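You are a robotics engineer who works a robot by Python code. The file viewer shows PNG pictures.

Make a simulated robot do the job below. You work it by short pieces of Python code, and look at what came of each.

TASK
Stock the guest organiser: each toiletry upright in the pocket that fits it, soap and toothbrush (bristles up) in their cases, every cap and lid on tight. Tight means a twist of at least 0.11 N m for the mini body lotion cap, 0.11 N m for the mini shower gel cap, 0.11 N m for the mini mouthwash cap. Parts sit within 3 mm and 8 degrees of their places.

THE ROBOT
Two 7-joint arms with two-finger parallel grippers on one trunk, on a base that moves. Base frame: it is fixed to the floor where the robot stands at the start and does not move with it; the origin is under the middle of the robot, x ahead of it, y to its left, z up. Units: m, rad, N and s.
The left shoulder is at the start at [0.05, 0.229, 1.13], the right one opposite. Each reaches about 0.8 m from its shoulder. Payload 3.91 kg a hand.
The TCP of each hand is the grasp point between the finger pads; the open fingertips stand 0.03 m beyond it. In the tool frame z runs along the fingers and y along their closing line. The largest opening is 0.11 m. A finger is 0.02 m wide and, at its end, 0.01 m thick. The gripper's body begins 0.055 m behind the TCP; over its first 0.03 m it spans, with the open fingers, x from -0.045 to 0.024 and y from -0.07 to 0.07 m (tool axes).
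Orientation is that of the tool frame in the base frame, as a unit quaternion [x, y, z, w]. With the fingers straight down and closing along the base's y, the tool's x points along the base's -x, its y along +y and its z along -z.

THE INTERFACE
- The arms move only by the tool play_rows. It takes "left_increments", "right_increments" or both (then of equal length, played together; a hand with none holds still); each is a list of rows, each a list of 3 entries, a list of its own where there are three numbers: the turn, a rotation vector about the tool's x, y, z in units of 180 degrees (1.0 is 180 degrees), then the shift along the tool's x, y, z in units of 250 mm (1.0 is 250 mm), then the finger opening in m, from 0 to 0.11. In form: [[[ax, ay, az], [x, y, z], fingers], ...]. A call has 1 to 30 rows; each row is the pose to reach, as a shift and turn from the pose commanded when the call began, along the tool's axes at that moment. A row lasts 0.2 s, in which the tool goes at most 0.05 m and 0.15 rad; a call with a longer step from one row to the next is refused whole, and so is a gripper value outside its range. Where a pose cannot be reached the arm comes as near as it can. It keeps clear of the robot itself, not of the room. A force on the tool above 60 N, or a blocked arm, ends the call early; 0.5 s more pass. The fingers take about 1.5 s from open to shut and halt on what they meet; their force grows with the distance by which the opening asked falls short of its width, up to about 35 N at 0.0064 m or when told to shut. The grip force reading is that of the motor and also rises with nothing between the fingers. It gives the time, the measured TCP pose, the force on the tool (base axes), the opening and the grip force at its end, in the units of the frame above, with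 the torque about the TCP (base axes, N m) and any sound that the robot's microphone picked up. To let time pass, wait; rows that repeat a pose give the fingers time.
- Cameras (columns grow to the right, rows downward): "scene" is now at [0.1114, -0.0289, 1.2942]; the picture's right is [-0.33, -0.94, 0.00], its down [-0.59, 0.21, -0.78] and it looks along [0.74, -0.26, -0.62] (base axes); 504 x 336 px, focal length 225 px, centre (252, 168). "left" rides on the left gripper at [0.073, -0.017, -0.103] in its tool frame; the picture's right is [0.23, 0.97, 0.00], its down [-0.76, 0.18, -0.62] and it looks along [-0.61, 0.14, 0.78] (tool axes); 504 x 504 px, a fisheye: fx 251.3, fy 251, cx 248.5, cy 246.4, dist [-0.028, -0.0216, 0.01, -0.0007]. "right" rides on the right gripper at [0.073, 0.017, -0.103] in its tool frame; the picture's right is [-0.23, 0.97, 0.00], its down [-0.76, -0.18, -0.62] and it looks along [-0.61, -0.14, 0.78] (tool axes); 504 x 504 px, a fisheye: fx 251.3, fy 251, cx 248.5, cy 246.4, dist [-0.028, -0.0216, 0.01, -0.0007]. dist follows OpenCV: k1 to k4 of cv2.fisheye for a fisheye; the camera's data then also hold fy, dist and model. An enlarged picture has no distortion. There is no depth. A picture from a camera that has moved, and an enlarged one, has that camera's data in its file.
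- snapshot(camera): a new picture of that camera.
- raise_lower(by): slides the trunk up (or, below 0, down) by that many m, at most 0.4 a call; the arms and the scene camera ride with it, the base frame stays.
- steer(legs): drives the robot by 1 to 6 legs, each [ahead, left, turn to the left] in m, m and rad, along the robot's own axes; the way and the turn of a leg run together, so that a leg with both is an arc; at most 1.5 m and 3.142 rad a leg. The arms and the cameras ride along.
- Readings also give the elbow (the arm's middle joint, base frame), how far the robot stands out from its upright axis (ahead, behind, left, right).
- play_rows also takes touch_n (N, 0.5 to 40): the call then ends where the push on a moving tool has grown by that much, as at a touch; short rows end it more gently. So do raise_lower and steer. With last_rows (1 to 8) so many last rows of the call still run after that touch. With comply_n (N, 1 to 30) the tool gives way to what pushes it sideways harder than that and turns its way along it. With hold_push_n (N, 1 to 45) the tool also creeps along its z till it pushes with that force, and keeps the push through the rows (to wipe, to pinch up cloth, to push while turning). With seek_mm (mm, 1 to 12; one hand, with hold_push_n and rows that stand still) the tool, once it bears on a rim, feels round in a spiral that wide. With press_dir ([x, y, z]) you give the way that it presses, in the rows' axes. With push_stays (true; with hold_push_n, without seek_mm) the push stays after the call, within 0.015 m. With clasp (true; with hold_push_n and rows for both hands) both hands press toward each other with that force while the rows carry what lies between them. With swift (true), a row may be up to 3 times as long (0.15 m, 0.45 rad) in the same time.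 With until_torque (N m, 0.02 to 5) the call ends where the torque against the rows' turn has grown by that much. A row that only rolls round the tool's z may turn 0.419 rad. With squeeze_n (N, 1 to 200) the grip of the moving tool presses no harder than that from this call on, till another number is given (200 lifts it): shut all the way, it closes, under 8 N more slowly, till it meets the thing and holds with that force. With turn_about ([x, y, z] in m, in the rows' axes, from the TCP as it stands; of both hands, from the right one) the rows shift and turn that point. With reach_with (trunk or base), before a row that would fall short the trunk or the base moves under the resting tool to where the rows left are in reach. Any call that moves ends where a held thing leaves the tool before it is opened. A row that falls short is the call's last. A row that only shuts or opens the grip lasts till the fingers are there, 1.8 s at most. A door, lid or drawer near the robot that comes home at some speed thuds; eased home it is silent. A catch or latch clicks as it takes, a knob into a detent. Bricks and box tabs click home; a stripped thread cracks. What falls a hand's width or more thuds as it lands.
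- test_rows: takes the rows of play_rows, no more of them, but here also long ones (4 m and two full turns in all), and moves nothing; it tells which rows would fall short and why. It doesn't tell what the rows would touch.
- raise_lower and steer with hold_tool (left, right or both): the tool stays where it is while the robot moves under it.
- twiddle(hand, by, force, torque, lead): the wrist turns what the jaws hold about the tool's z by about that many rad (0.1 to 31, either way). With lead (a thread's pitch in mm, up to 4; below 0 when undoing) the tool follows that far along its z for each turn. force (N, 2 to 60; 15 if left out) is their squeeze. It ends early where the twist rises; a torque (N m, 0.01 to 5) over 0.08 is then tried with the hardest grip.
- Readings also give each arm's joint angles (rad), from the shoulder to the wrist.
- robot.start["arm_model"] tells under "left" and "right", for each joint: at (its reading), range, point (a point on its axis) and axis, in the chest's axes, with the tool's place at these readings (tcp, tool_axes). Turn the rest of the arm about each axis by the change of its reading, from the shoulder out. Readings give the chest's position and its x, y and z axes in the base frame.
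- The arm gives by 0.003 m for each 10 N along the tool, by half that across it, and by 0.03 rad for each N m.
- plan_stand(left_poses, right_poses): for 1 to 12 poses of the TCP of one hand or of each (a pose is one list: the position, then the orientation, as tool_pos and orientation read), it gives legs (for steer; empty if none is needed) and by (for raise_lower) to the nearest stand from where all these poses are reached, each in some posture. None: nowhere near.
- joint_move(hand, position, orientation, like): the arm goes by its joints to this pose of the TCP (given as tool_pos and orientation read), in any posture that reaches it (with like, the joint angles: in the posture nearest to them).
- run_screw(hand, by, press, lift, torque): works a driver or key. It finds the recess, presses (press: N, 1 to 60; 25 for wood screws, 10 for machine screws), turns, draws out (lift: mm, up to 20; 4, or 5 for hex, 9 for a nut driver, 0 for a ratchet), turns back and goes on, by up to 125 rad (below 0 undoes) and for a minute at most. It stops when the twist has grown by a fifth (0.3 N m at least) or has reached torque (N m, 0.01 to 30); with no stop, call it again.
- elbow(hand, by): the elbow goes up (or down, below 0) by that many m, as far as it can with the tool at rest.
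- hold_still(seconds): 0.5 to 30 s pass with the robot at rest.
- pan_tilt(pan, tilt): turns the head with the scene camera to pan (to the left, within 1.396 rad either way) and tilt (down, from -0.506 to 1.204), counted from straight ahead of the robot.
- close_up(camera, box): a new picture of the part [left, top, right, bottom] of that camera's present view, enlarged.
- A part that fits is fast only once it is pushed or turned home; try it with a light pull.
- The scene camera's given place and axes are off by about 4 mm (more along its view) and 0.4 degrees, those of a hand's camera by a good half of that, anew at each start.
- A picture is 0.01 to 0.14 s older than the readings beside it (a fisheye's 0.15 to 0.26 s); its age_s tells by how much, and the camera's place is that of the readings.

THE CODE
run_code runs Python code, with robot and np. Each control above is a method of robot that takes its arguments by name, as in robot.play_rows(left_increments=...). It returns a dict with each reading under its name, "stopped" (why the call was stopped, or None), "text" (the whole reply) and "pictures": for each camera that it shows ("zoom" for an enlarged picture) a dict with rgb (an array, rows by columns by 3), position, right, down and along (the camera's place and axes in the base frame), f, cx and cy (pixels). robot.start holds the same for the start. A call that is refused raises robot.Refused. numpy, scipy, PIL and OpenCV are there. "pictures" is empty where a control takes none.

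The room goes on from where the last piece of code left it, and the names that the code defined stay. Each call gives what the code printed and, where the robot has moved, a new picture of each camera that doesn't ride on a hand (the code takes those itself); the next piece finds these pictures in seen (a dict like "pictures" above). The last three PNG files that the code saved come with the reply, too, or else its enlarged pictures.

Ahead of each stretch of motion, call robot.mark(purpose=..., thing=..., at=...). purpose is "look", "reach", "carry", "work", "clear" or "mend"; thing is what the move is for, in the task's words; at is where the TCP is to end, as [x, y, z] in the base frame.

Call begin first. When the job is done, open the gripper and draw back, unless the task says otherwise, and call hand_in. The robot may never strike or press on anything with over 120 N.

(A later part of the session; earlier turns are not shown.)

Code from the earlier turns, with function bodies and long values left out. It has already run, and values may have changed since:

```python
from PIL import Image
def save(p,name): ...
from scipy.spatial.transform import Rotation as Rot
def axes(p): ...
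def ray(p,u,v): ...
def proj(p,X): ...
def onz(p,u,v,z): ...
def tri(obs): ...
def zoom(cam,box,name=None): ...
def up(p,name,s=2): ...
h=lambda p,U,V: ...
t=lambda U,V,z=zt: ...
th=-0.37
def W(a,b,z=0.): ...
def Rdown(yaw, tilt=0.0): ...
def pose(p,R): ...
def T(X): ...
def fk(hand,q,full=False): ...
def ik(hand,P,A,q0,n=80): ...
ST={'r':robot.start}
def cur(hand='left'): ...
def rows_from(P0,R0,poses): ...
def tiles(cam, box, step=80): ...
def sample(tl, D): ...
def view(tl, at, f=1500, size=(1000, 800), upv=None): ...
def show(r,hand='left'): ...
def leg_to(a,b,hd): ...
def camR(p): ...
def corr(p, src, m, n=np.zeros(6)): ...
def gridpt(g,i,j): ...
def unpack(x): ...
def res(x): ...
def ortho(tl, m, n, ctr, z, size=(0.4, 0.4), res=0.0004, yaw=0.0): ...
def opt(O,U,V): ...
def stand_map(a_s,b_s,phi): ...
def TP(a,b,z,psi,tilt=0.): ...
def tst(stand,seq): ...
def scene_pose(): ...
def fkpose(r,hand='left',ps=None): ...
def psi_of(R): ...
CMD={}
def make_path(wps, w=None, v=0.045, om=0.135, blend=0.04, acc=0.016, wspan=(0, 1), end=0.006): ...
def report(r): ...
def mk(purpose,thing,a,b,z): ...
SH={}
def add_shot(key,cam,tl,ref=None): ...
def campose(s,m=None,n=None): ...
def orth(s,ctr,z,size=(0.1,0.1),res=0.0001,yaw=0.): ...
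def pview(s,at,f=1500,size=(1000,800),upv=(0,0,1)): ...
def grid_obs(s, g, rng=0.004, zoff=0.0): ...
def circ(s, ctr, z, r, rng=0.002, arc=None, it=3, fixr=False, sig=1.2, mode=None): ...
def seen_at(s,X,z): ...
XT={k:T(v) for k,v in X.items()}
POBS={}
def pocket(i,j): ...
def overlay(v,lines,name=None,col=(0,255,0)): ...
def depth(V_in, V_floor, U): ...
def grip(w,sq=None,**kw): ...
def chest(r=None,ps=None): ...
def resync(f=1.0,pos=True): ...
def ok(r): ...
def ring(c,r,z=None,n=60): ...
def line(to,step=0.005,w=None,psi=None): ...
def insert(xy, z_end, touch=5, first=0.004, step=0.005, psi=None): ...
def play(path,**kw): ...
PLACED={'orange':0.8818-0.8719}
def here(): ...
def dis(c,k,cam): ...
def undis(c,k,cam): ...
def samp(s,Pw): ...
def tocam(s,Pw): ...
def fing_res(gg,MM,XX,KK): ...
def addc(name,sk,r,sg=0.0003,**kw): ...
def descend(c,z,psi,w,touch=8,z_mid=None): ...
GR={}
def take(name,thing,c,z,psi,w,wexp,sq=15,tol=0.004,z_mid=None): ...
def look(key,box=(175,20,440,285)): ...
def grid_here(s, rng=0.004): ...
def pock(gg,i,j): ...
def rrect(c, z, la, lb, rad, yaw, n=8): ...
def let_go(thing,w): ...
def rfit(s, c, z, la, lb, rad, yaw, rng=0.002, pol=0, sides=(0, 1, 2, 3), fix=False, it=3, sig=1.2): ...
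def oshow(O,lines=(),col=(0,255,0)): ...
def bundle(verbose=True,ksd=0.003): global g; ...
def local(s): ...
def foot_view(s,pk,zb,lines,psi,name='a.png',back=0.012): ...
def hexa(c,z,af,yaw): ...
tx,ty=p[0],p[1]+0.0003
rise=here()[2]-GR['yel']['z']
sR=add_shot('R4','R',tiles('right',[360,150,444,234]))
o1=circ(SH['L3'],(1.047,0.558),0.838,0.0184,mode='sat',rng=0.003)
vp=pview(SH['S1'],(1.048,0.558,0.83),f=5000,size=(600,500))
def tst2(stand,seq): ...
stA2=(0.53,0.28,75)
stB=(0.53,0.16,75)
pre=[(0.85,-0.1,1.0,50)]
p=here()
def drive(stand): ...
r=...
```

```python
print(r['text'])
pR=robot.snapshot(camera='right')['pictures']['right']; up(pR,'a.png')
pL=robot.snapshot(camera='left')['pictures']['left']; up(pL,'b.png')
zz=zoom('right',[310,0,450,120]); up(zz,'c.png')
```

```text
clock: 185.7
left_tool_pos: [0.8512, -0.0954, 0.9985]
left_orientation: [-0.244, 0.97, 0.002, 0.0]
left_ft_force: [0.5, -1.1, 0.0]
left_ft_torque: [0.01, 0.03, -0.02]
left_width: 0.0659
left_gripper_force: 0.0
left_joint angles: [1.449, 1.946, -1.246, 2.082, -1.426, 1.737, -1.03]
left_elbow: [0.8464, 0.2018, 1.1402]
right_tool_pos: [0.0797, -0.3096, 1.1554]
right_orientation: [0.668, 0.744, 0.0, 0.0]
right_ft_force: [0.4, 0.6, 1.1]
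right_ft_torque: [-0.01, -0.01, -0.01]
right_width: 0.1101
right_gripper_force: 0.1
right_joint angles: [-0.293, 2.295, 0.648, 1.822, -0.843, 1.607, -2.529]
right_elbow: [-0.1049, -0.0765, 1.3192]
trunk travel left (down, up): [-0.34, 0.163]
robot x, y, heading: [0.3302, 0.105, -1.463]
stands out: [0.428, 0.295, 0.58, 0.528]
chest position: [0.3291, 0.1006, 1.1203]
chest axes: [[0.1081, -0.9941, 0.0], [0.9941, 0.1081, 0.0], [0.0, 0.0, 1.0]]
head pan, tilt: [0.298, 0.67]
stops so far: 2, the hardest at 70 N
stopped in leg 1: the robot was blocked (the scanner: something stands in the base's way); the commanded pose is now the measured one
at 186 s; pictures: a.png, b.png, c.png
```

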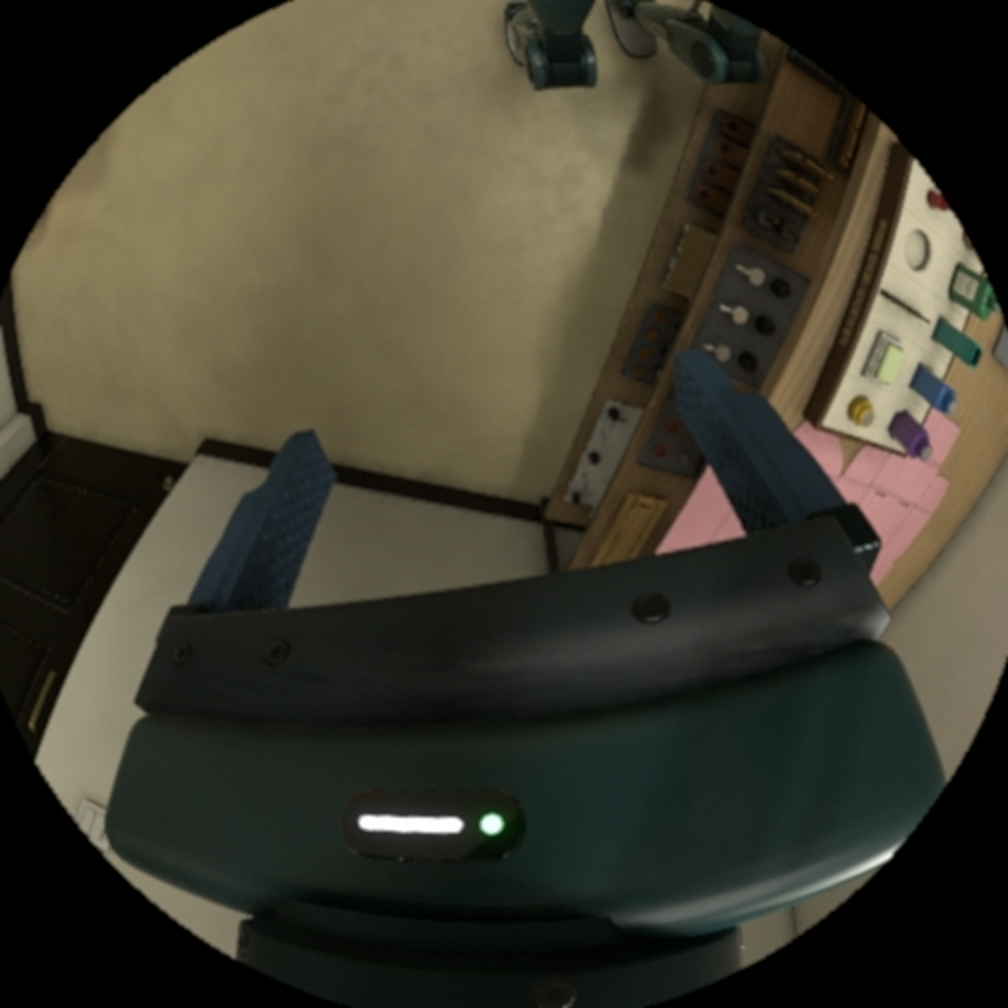

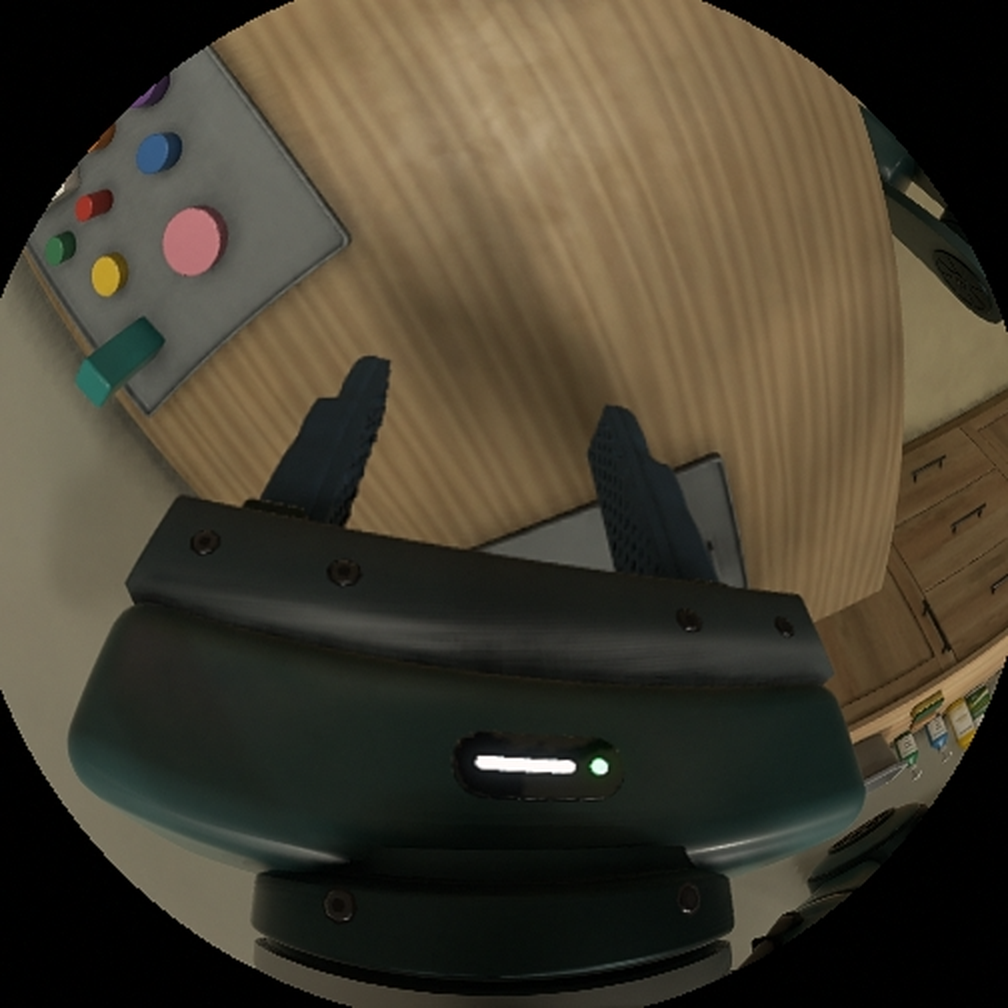

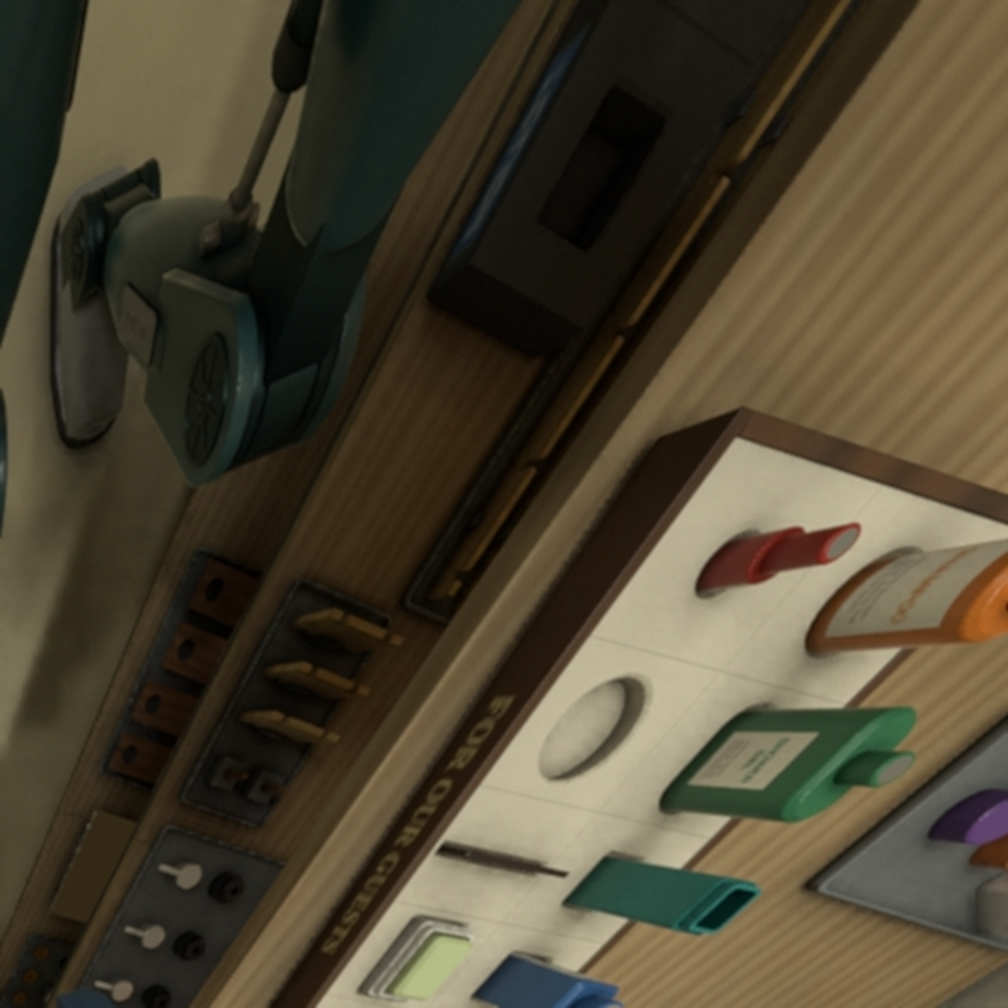

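```python
CMD['tilt']=0.
def make_path(wps,w=None,v=0.045,om=0.135,blend=0.04,acc=0.016,wspan=(0,1),end=0.006):
    # wps: (a,b,z,psi[,tilt]) in the table frame; rounded corners, eased ends
    pts=[np.r_[T(CMD['P']),CMD['psi'],CMD['tilt']]]+[np.r_[np.array(x,float),[0.]*(5-len(x))] for x in wps]
    sc=np.array([1,1,1,np.radians(1)*v/om,np.radians(1)*v/om]); Q=[p*sc for p in pts]; dense=[Q[0]]
    for i in range(1,len(Q)-1):
        d0=Q[i-1]-Q[i]; d1=Q[i+1]-Q[i]; l0,l1=np.linalg.norm(d0),np.linalg.norm(d1)
        bl=blend[i-1] if hasattr(blend,'__len__') else blend
        A_=Q[i]+d0/l0*min(bl,l0*(0.5 if i>1 else 0.95)); B_=Q[i]+d1/l1*min(bl,l1*(0.5 if i<len(Q)-2 else 0.95))
        dense+=list(np.linspace(dense[-1],A_,30)[1:])
        dense+=[(1-t)**2*A_+2*t*(1-t)*Q[i]+t*t*B_ for t in np.linspace(0,1,30)[1:]]
    dense+=list(np.linspace(dense[-1],Q[-1],30)[1:]); dense=np.array(dense)
    dd=np.diff(dense,axis=0); s=np.r_[0,np.cumsum(np.maximum(np.linalg.norm(dd[:,:3],axis=1),np.linalg.norm(dd[:,3:],axis=1))+1e-9)]; L_=s[-1]
    n=1
    while True:
        st=np.array([min(v,acc*(k+1),end+acc*0.8*(n-1-k)) for k in range(n)])
        if st.sum()>=L_: break
        n+=1
    ss=np.cumsum(st)/st.sum()*L_; w=CMD['w'] if w is None else w; out=[]
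    E=Rdown(th+np.radians(CMD['psi']),np.radians(CMD['tilt'])).inv()*CMD['R']
    for k,x in enumerate(ss):
        q=np.array([np.interp(x,s,dense[:,j]) for j in range(5)])/sc
        f=(x/L_-wspan[0])/max(wspan[1]-wspan[0],1e-6)
        out.append((W(*q[:3]),Rdown(th+np.radians(q[3]),np.radians(q[4]))*Rot.from_rotvec(E.as_rotvec()*(1-x/L_)),w if f>=0 else CMD['w'],q[3]))
    return out
_play2=play
def play(path,**kw):
    r=_play2(path,**kw); CMD['tilt']=float(np.degrees(np.arcsin(CMD['R'].apply([-1,0,0])[2]))); return r
CMD['P'],CMD['R']=ST['fk'][0].copy(),ST['fk'][1]; CMD['psi']=psi_of(CMD['R'])
def tst3(seq): return robot.test_rows(left_increments=rows_from(CMD['P'],CMD['R'],[TP(*s)+(0.05,) for s in seq]))['text'][:230]
print(Rdown(th,0.2).apply([0,0,1]),Rdown(th,0.2).apply([-1,0,0]))
print('pink',tst3([(0.93,0.5,0.99,40,5),(1.042,0.558,0.91,35,10),(1.042,0.558,0.847,35,10),(1.042,0.558,0.94,35,10),(0.85,0.2,0.97,40,10),(0.609,-0.079,0.96,40,10),(0.609,-0.079,0.866,40,10)]))
print('brush',tst3([(0.93,0.4,1.0,70),(1.047,0.456,1.0,95),(1.047,0.456,0.93,95),(1.047,0.456,1.0,95),(0.85,0.1,1.07,95),(0.704,-0.141,1.07,95),(0.704,-0.141,0.93,95)]))
for n_,pk in (('c_pink',pocket(1,1)),('c_red',pocket(0,1)),('c_orange',pocket(0,0))):
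    c=XT[n_]; print(n_,tst3([(c[0],c[1],0.9,40),(c[0],c[1],0.836,40),(c[0],c[1],0.95,40),(pk[0],pk[1],0.97,40),(pk[0],pk[1],0.87,40)]))
s=add_shot('L25','L',tiles('left',[15,30,180,210]),ST['fk'])
save(pview(s,(1.02,0.04,0.82),f=1400,size=(1200,900)),'a.png')
```

```text
[ 0.1852 -0.0718 -0.9801] [ 0.9137 -0.3544  0.1987]
pink every row is in reach
brush every row is in reach
c_pink every row is in reach
c_red every row is in reach
c_orange every row is in reach
at 186 s; pictures: scene, a.png
```

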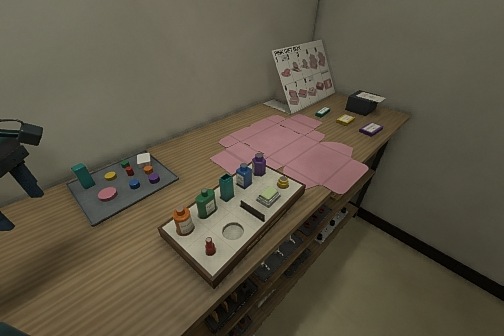

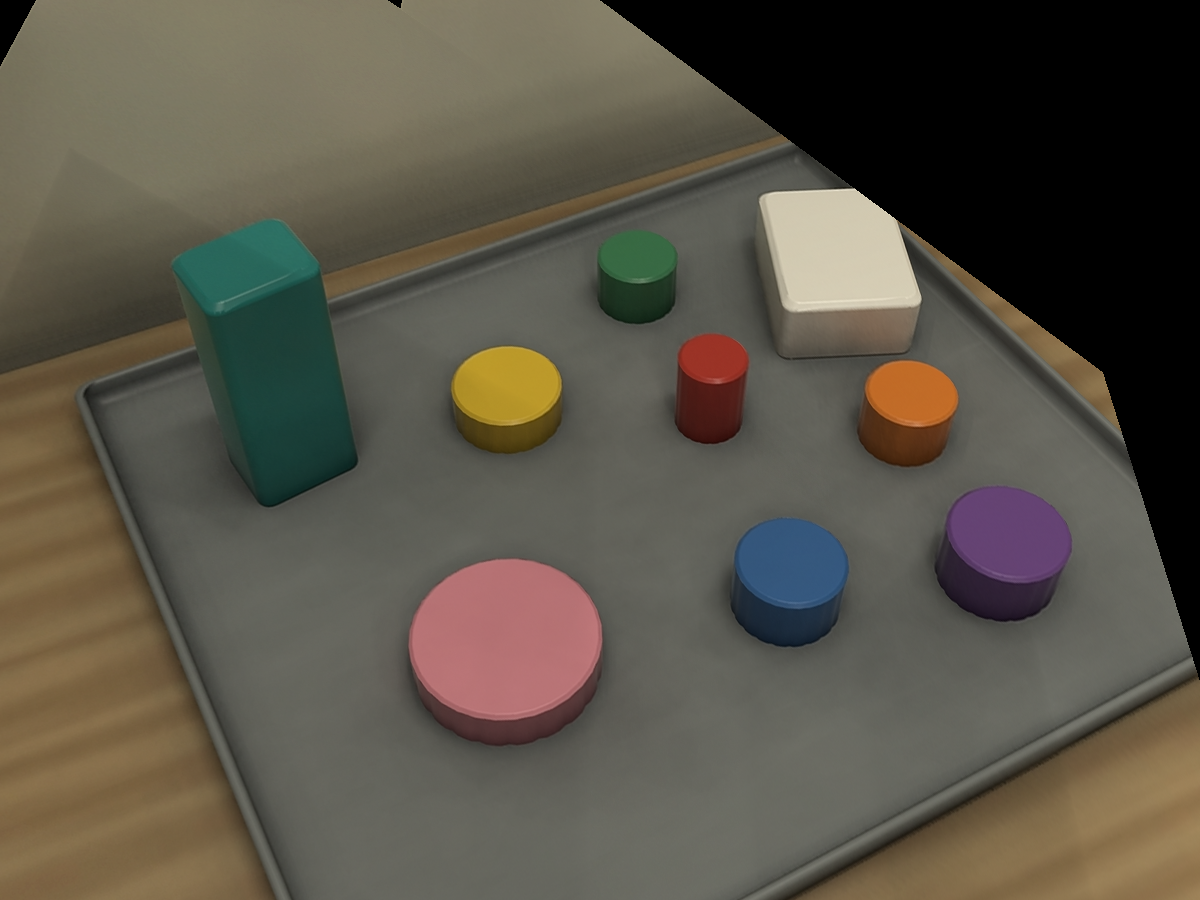

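```python
v7=pview(SH['L7'],(1.046,0.456,0.89),f=1500,size=(600,1100)); v3=pview(SH['L3'],(1.046,0.456,0.89),f=1750,size=(600,1100))
O=orth(SH['L7'],(1.047,0.457),0.84,size=(0.066,0.036),res=0.00006,yaw=0)
Image.fromarray(np.hstack([v7['rgb'],v3['rgb'],O['rgb']])).save('a.png')
```

```text
at 186 s; pictures: a.png
```

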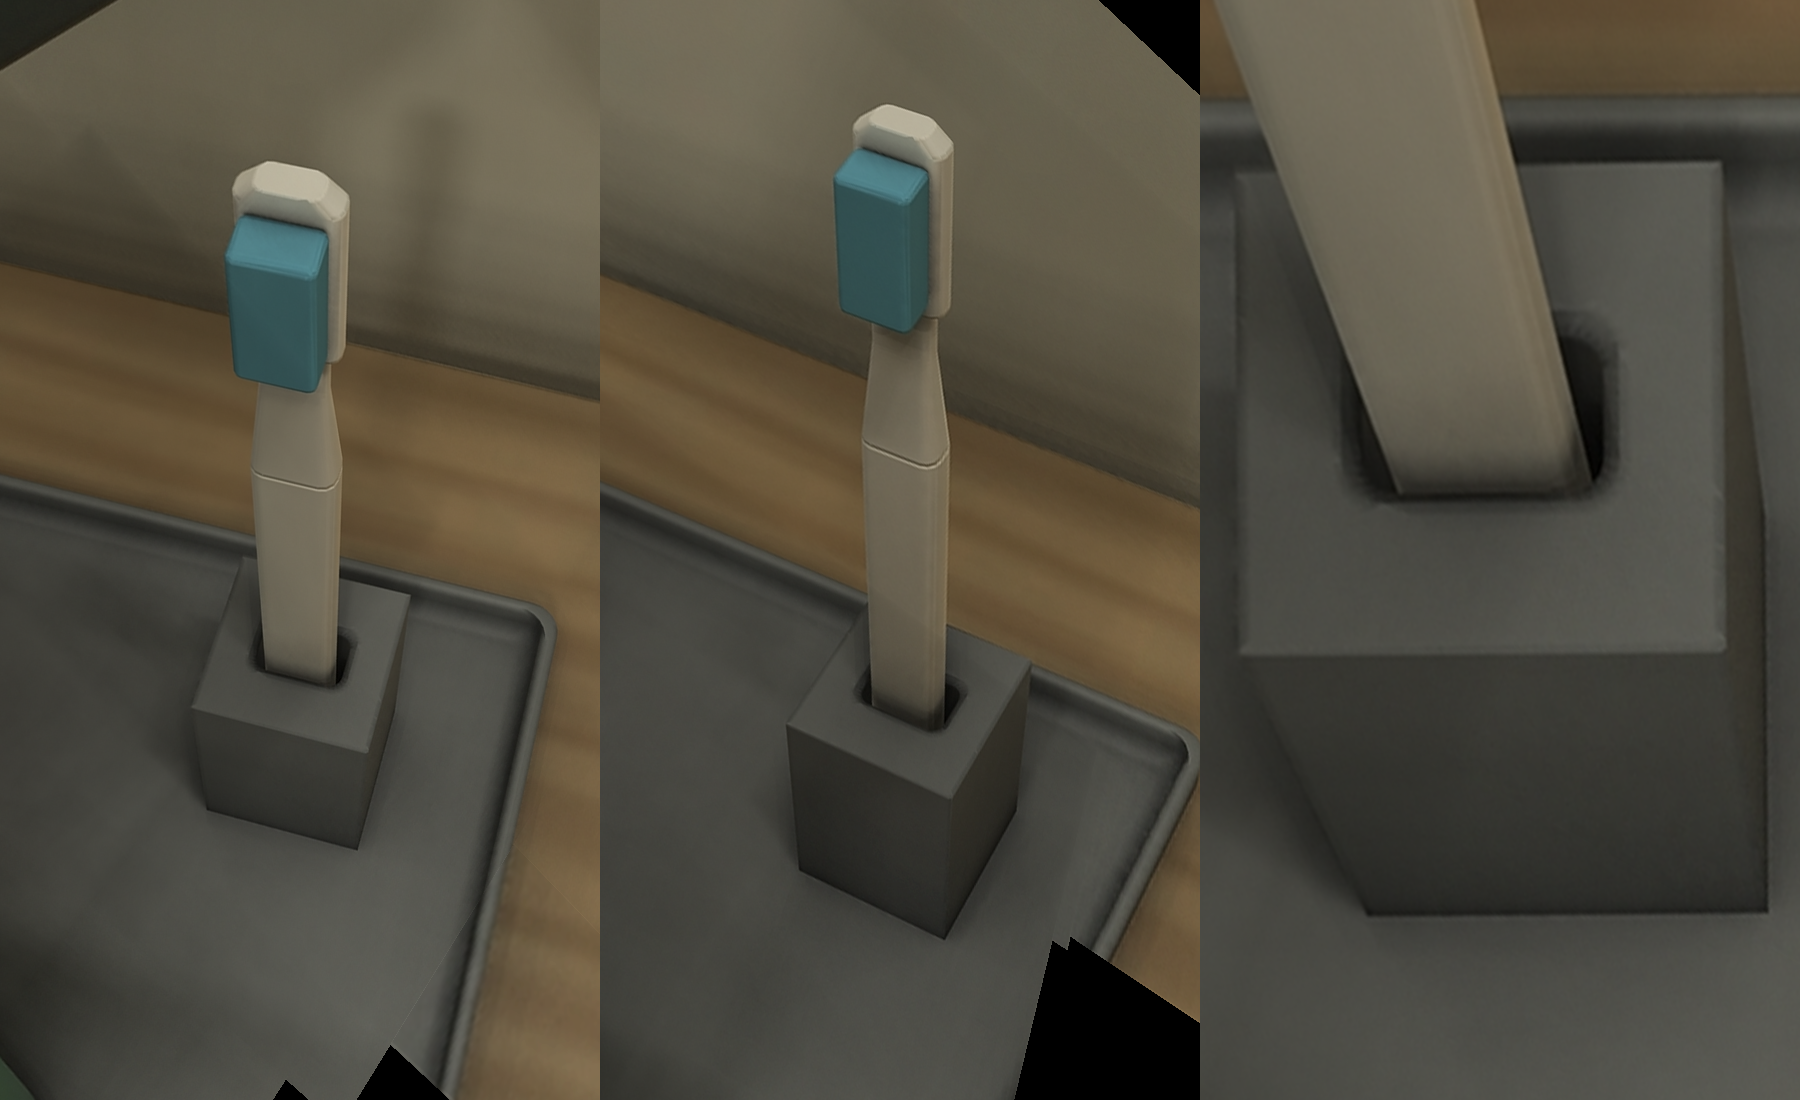

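```python
for n_,a_,b_ in (('hdl FL',(252,469),(263,441)),('hdl FR',(329,491),(337,467)),('head botR',(340,361),(344,317)),('top',(291,181),(302,121)),('br botL',(235,376),(241,311)),('br botR',(314,392),(308,333)),('hold FL',(192,707),(187,724)),('hold FR',(367,751),(351,797)),('hold BR',(410,595),(431,662)),('hold foot',(358,849),(345,939))):
    Xb,e=tri([(v7,)+a_,(v3,)+b_]); print(n_,T(Xb),e)
for ps,tl in ((0.4,0),(0.4,10),(0.4,15),(180.4,0)):
    print(ps,tl,tst3([(0.93,0.35,1.02,(49+ps)/2,tl/2),(1.047,0.456,1.01,ps,tl),(1.047,0.456,0.93,ps,tl),(1.047,0.456,1.0,ps,tl),(0.85,0.1,1.05,ps,tl),(0.704,-0.141,1.05,ps+4.4,tl),(0.704,-0.141,0.93,ps+4.4,tl)]))
```

```text
hdl FL [1.0453 0.4614 0.909 ] [0.53, 0.53]
hdl FR [1.0453 0.4514 0.909 ] [1.01, 1.01]
head botR [1.0454 0.4508 0.9346] [0.83, 0.83]
top [1.0456 0.4562 0.9595] [0.76, 0.76]
br botL [1.0388 0.4603 0.9369] [0.74, 0.74]
br botR [1.0389 0.4519 0.9372] [0.76, 0.76]
hold FL [1.0372 0.4707 0.849 ] [0.02, 0.02]
hold FR [1.0377 0.4431 0.8488] [0.01, 0.01]
hold BR [1.0659 0.4434 0.8479] [0.09, 0.09]
hold foot [1.0375 0.4429 0.8038] [0.03, 0.03]
0.4 0 left hand would fall short: row 2, 3, 4 (row 2: joint 7 at its end (1 is at the shoulder); short by 0.009 m and 0.017 rad; another posture of the arm reaches the last pose; with reach_with the robot looks for a place from which th
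0.4 10 every row is in reach
0.4 15 every row is in reach
180.4 0 every row is in reach
at 186 s; pictures: scene
```

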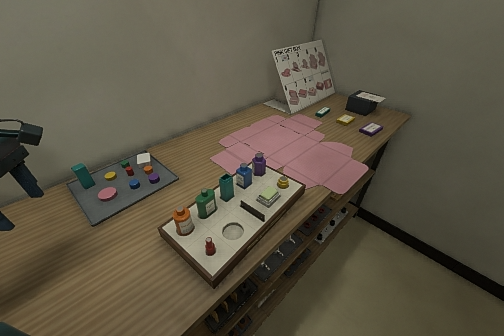

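```python
mk('reach','toothbrush',1.0453,0.4565,0.9335)
r=play(make_path([(0.96,0.39,1.005,15,7),(1.0345,0.4565,0.997,0.4,10)],w=0.034,blend=0.08))
s=look('L26',(160,130,335,300)); P,R=s['ref']
v=pview(s,(1.046,0.4565,0.92),f=1700,size=(900,1100))
overlay(v,[W(1.0456,0.4562,0.9595),W(1.0453,0.4614,0.909),W(1.0453,0.4514,0.909),W(1.0372,0.4707,0.849),W(1.0377,0.4431,0.8488)],'a.png')
```

```text
stop: None | T [1.0351 0.4563 0.9957] yawT 0.6 zaxis [ 0.175 -0.003 -0.985] w 0.0362 gf 0.1 F [0.1, -0.1, 0.0] Tq [-0.01, -0.02, -0.02]
   q [1.45, 1.984, -1.314, 1.107, -1.632, 1.552, -2.915] elbow [0.707 0.502 1.139] chest [0.2708 0.2129 1.1206] base [0.3302, 0.105, -1.463] clock 188.0
   fk [1.0346 0.4562 0.9967] fk-cmd mm [ 0.11 -0.29 -0.28] mrad [-0.2 -0.7  2.2] | read-fk mm [ 0.44  0.05 -1.02] mrad [-4.5 -0.8  1.1]
    ["left joints allow a turn about the tool's z of: [0.0, -5.934]", 'stops so far: 2, the hardest at 70 N']
at 188 s; pictures: scene, a.png
```

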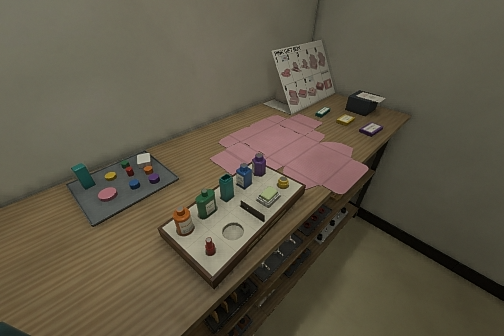

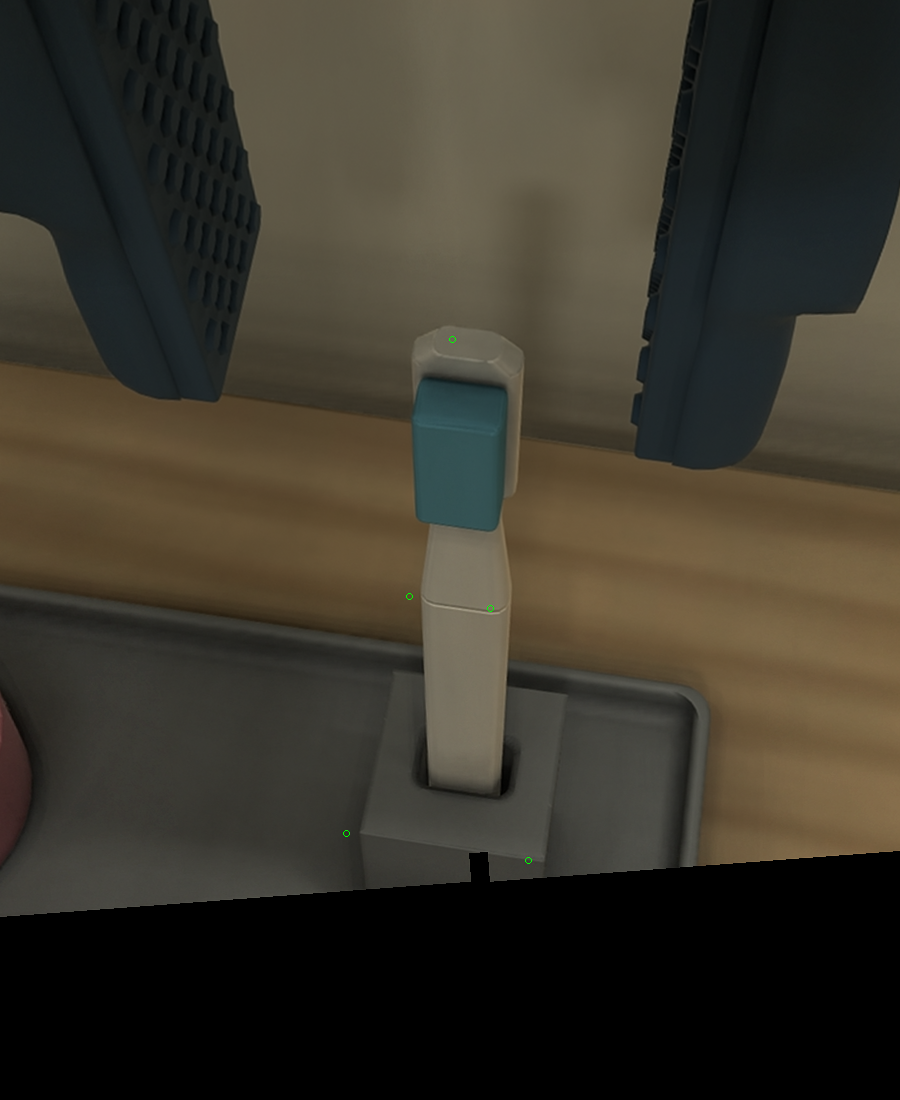

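```python
mk('reach','toothbrush',1.0453,0.4547,0.9335)
r=play(make_path([(1.038,0.4547,0.977,0.6,10),(1.0453,0.4547,0.9338,0.6,10)],v=0.02,blend=0.008),touch_n=5)
if ok(r):
    r=grip(0.0,12); GR['brush']=dict(P=ST['fk'][0].copy(),R=ST['fk'][1],z=T(ST['fk'][0])[2])
    if 0.009<r['left_width']<0.014:
        p=here(); pk=pocket(2,0); off=0.0062
        mk('carry','toothbrush',pk[0]-off,pk[1],1.042)
        r=play(make_path([(p[0],p[1],0.99,0.6,10)],v=0.02,end=0.02)+[],test=True) if False else None
        pth=make_path([(p[0],p[1],1.03,0.6,10),(0.87,0.12,1.062,3,10),(pk[0]-off,pk[1]-0.0005,1.062,4.8,10),(pk[0]-off,pk[1]-0.0005,1.042,4.8,10)],blend=[0.035,0.15,0.02],acc=0.008)
        r=play(pth)
        if ok(r):
            s=look('L27',(170,60,335,300)); P,R=s['ref']
            v=pview(s,(pk[0],pk[1],0.95),f=1900,size=(900,1300)); save(v,'a.png')
            sS=add_shot('S5','S',tiles('scene',[180,110,264,205])); vS=pview(sS,(pk[0],pk[1],0.93),f=4500,size=(700,1100)); save(vS,'b.png')
```

```text
stop: None | T [1.0451 0.4536 0.933 ] yawT 0.6 zaxis [ 0.177 -0.    -0.984] w 0.0343 gf 0.1 F [-0.3, -0.4, 0.7] Tq [0.02, -0.02, 0.0]
   q [1.477, 1.955, -1.545, 1.068, -1.548, 1.361, -2.922] elbow [0.715 0.497 1.13 ] chest [0.2709 0.2131 1.1206] base [0.3302, 0.105, -1.463] clock 191.0
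   fk [1.0454 0.4542 0.9336] fk-cmd mm [ 0.07 -0.55 -0.16] mrad [-0.6 -2.3 -0.4] | read-fk mm [-0.28 -0.53 -0.64] mrad [-1.8 -0.7  0.4]
    ["left joints allow a turn about the tool's z of: [0.0, -5.934]", 'stops so far: 2, the hardest at 70 N']
stop: None | T [1.0452 0.4534 0.933 ] yawT 0.6 zaxis [ 0.177 -0.    -0.984] w 0.0107 gf 16.4 F [0.0, 0.2, 0.3] Tq [0.01, -0.01, 0.02]
   q [1.477, 1.955, -1.545, 1.068, -1.548, 1.361, -2.922] elbow [0.715 0.497 1.13 ] chest [0.2708 0.213  1.1206] base [0.3302, 0.105, -1.463] clock 192.9
   fk [1.0453 0.4541 0.9337] fk-cmd mm [ 0.03 -0.59 -0.06] mrad [-0.6 -2.5 -0.4] | read-fk mm [-0.17 -0.68 -0.74] mrad [-1.7 -0.6  0.4]
    ["left joints allow a turn about the tool's z of: [0.0, -5.934]", 'stops so far: 2, the hardest at 70 N']
stop: None | T [ 0.6984 -0.142   1.0432] yawT 4.8 zaxis [ 0.173  0.011 -0.985] w 0.0107 gf 16.2 F [-0.3, -0.1, 0.4] Tq [-0.02, -0.01, 0.03]
   q [1.869, 0.667, -1.655, 1.553, -1.496, 1.754, -1.1] elbow [0.766 0.137 1.192] chest [0.2705 0.2119 1.1198] base [0.3302, 0.105, -1.463] clock 198.0
   fk [ 0.6982 -0.1419  1.0422] fk-cmd mm [ 0.18 -0.4   0.22] mrad [-2.9  0.  -0.6] | read-fk mm [ 0.17 -0.03  0.98] mrad [-0.3 -0.2  0.5]
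    ["left joints allow a turn about the tool's z of: [1.745, -4.014]", 'stops so far: 2, the hardest at 70 N']
at 198 s; pictures: scene, a.png, b.png
```

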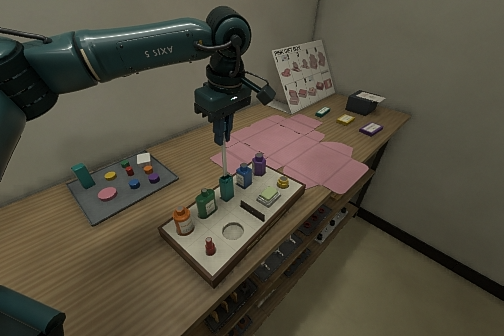

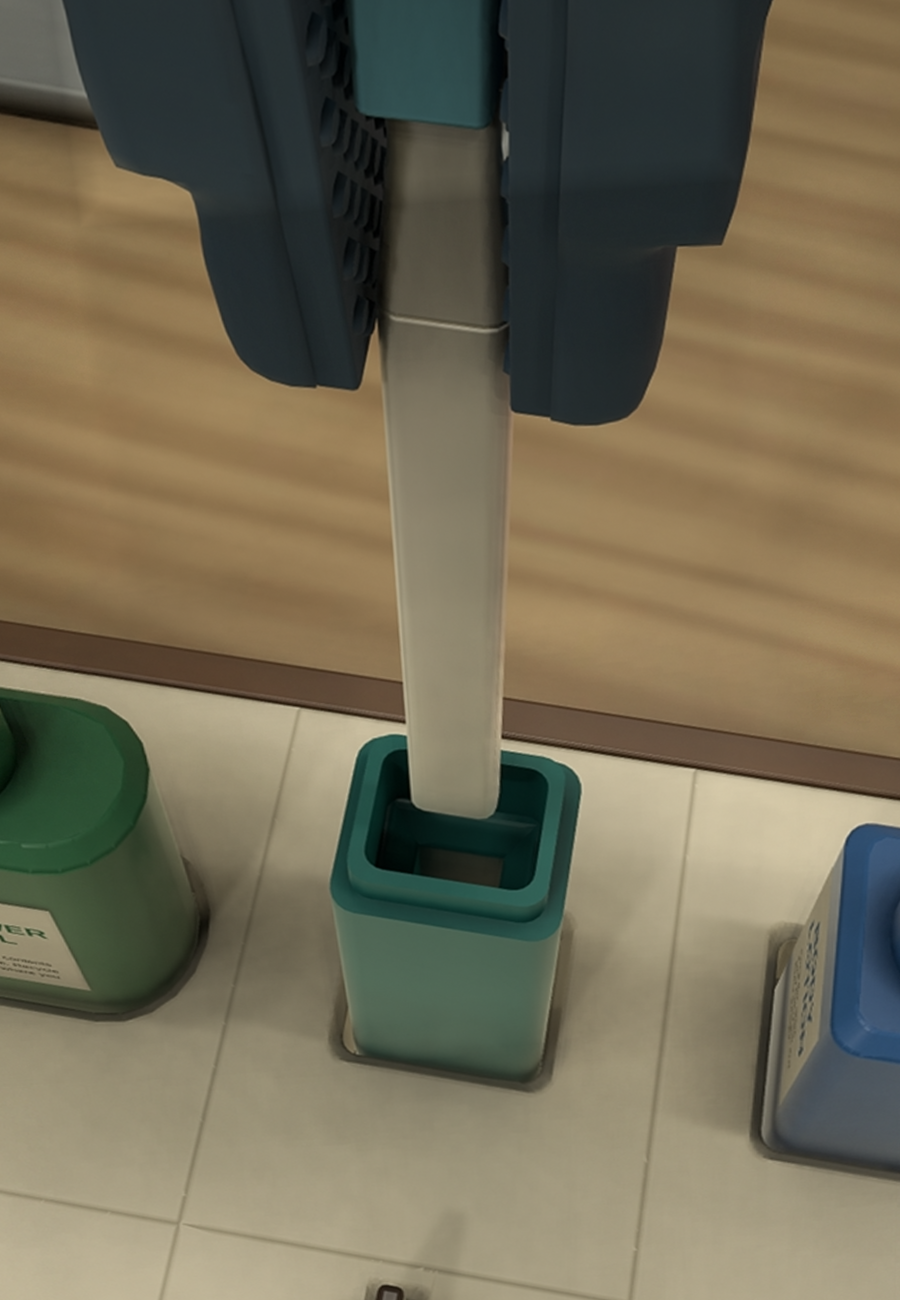

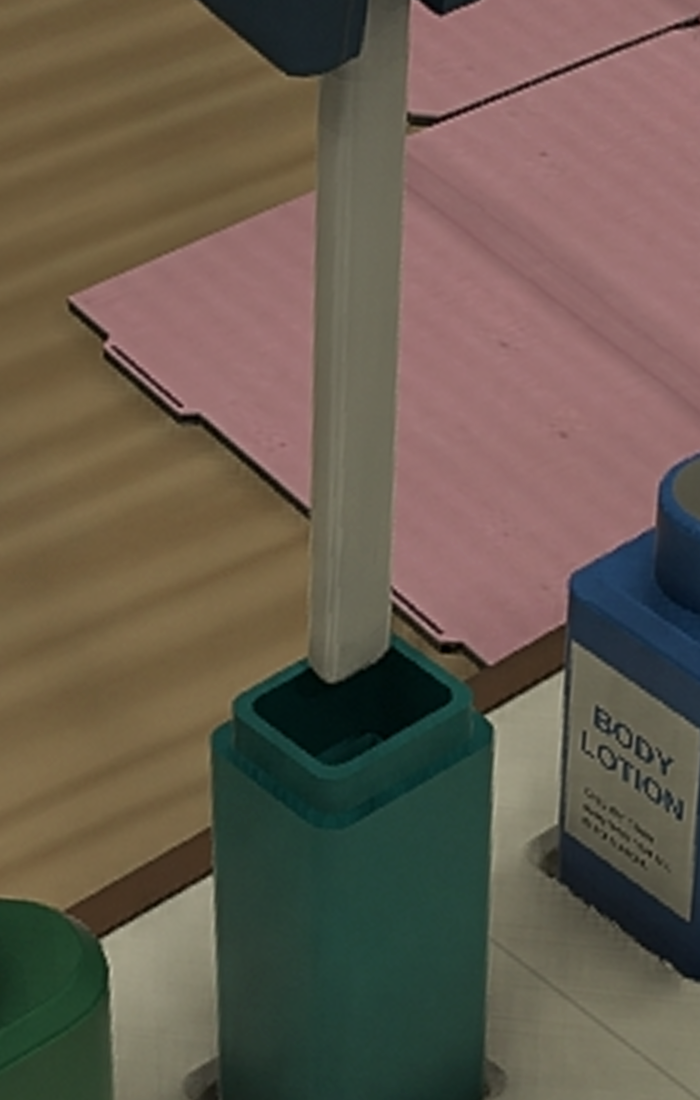

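```python
fr=rfit(s,pk,0.904,0.0174,0.0225,0.003,4.8,pol=1,sides=(1,2,3),rng=0.002); print(fr)
p=here(); mk('carry','toothbrush',p[0]+0.003,p[1],0.939)
pth=make_path([(p[0]+0.003,p[1]+0.0003,1.012,4.8,8.6),(p[0]+0.003,p[1]+0.0003,0.932,4.8,8.6)],v=0.008,om=0.03,acc=0.008,blend=0.005)
r=play(pth,touch_n=3.5); rise=here()[2]-GR['brush']['z']; print('rise',rise)
sS=add_shot('S5','S',tiles('scene',[180,130,264,205])); vS=pview(sS,(pk[0],pk[1],0.91),f=4500,size=(700,800)); save(vS,'b.png')
```

```text
(array([ 0.704 , -0.1421,  0.904 ]), 4.842716697135708, array([0.0174, 0.0224]), 0.021, 0.98)
stop: stopped in row 15 (left hand): the force on the tool changed by as much as was asked; the commanded pose now lies on the row's line, as far along as the tool got | T [ 0.7017 -0.1414  0.9428] yawT 4.8 zaxis [ 0.148  0.014 -0.989] w 0.0107 gf 16.3 F [1.7, -0.7, 1.7] Tq [0.05, -0.04, 0.02]
   q [1.693, 0.7, -1.71, 1.602, -1.611, 1.58, -1.068] elbow [0.773 0.136 1.15 ] chest [0.2705 0.2119 1.1197] base [0.3302, 0.105, -1.463] clock 202.8
   fk [ 0.7012 -0.1418  0.9425] fk-cmd mm [ 0.16 -0.62 10.51] mrad [ 0.1 -0.1  1.2] | read-fk mm [0.52 0.42 0.29] mrad [ 1.1  0.8 -0.6]
    ["left joints allow a turn about the tool's z of: [1.92, -4.014]", 'stops so far: 2, the hardest at 70 N', "stopped in row 15 (left hand): the force on the tool changed by as much as was asked; the commanded pose now lies on the row's line, as far along as the tool got"]
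rise 0.008765770335820933
at 203 s; pictures: scene, b.png
```

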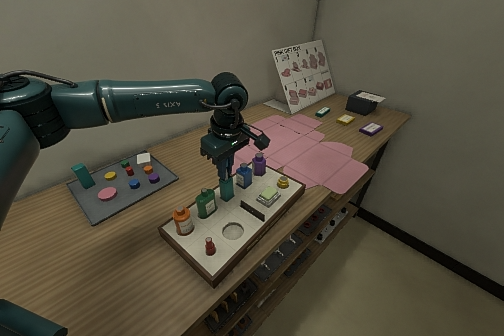

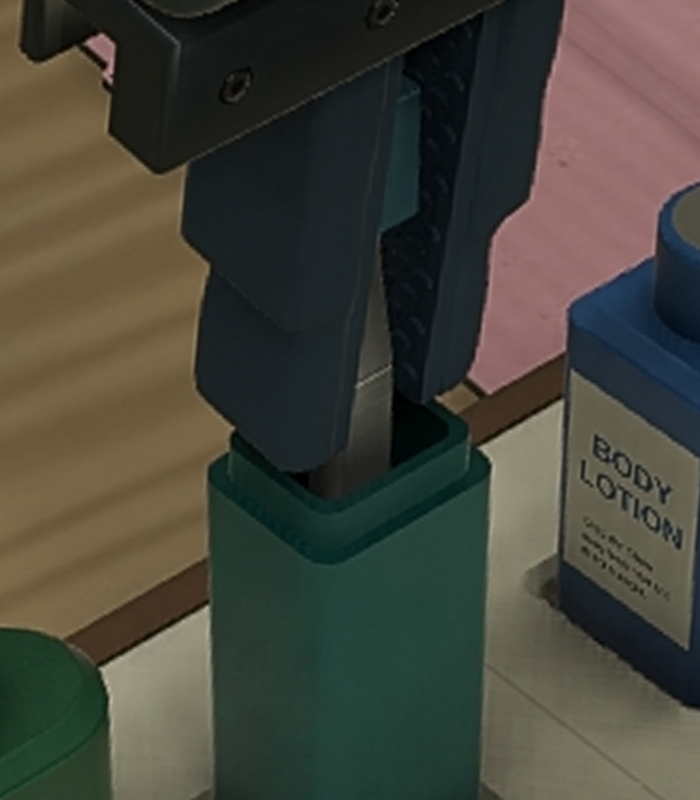

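```python
r=let_go('toothbrush',0.032); p=here()
mk('reach','pink jar',1.042,0.558,0.847)
r=play(make_path([(p[0]-0.003,p[1],1.035,4.8,8.6),(0.88,0.2,1.01,20,10),(1.036,0.5535,0.903,35,10)],w=0.066,blend=[0.02,0.2],wspan=(0.2,1)))
s=look('L28',(150,120,340,285))
XT['pink']=np.array([1.0472,0.5605,0.838]); POBS['pink']=[('L3',tocam(SH['L3'],W(*o1[0]))[0],0.0003)]
o=addc('pink','L28',0.0184,rng=0.004)
O=orth(s,o[0],0.827,size=(0.1,0.09),res=0.0001,yaw=35); save(O,'a.png')
sS=add_shot('S6','S',tiles('scene',[150,135,310,290])); vS=pview(sS,(0.66,-0.145,0.87),f=2600,size=(1300,1100)); save(vS,'b.png')
```

```text
stop: None | T [ 0.7013 -0.1418  0.9427] yawT 4.8 zaxis [ 0.148  0.016 -0.989] w 0.0318 gf 0.0 F [0.3, -0.8, 0.7] Tq [0.03, -0.01, -0.02]
   q [1.693, 0.698, -1.71, 1.602, -1.611, 1.58, -1.068] elbow [0.777 0.137 1.147] chest [0.2705 0.2118 1.1198] base [0.3302, 0.105, -1.463] clock 203.6
   fk [ 0.7005 -0.1424  0.9425] fk-cmd mm [-0.58 -1.13  0.03] mrad [ 0.3 -0.2 -0.8] | read-fk mm [0.86 0.57 0.17] mrad [2.8 1.4 1.5]
    ["left joints allow a turn about the tool's z of: [1.92, -4.014]", 'stops so far: 2, the hardest at 70 N']
stop: None | T [1.0355 0.5527 0.903 ] yawT 34.7 zaxis [ 0.146  0.1   -0.984] w 0.0655 gf 0.0 F [-1.0, 0.0, 0.3] Tq [0.02, -0.01, -0.01]
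   q [1.791, 1.977, -1.709, 0.824, -1.772, 1.41, -2.583] elbow [0.709 0.496 1.1  ] chest [0.271  0.2133 1.1207] base [0.3302, 0.105, -1.463] clock 208.7
   fk [1.0361 0.553  0.903 ] fk-cmd mm [ 0.11 -0.48  0.03] mrad [ 2.2 -0.6 -6.4] | read-fk mm [-0.59 -0.36 -0.03] mrad [-1.2 -2.2  1. ]
    ["left joints allow a turn about the tool's z of: [0.349, -5.76]", 'stops so far: 2, the hardest at 70 N']
pink L28 (array([1.0473, 0.5581, 0.838 ]), np.float64(0.018612410245939338), 0.015492582908239926, 1.0)
at 209 s; pictures: scene, a.png, b.png
```

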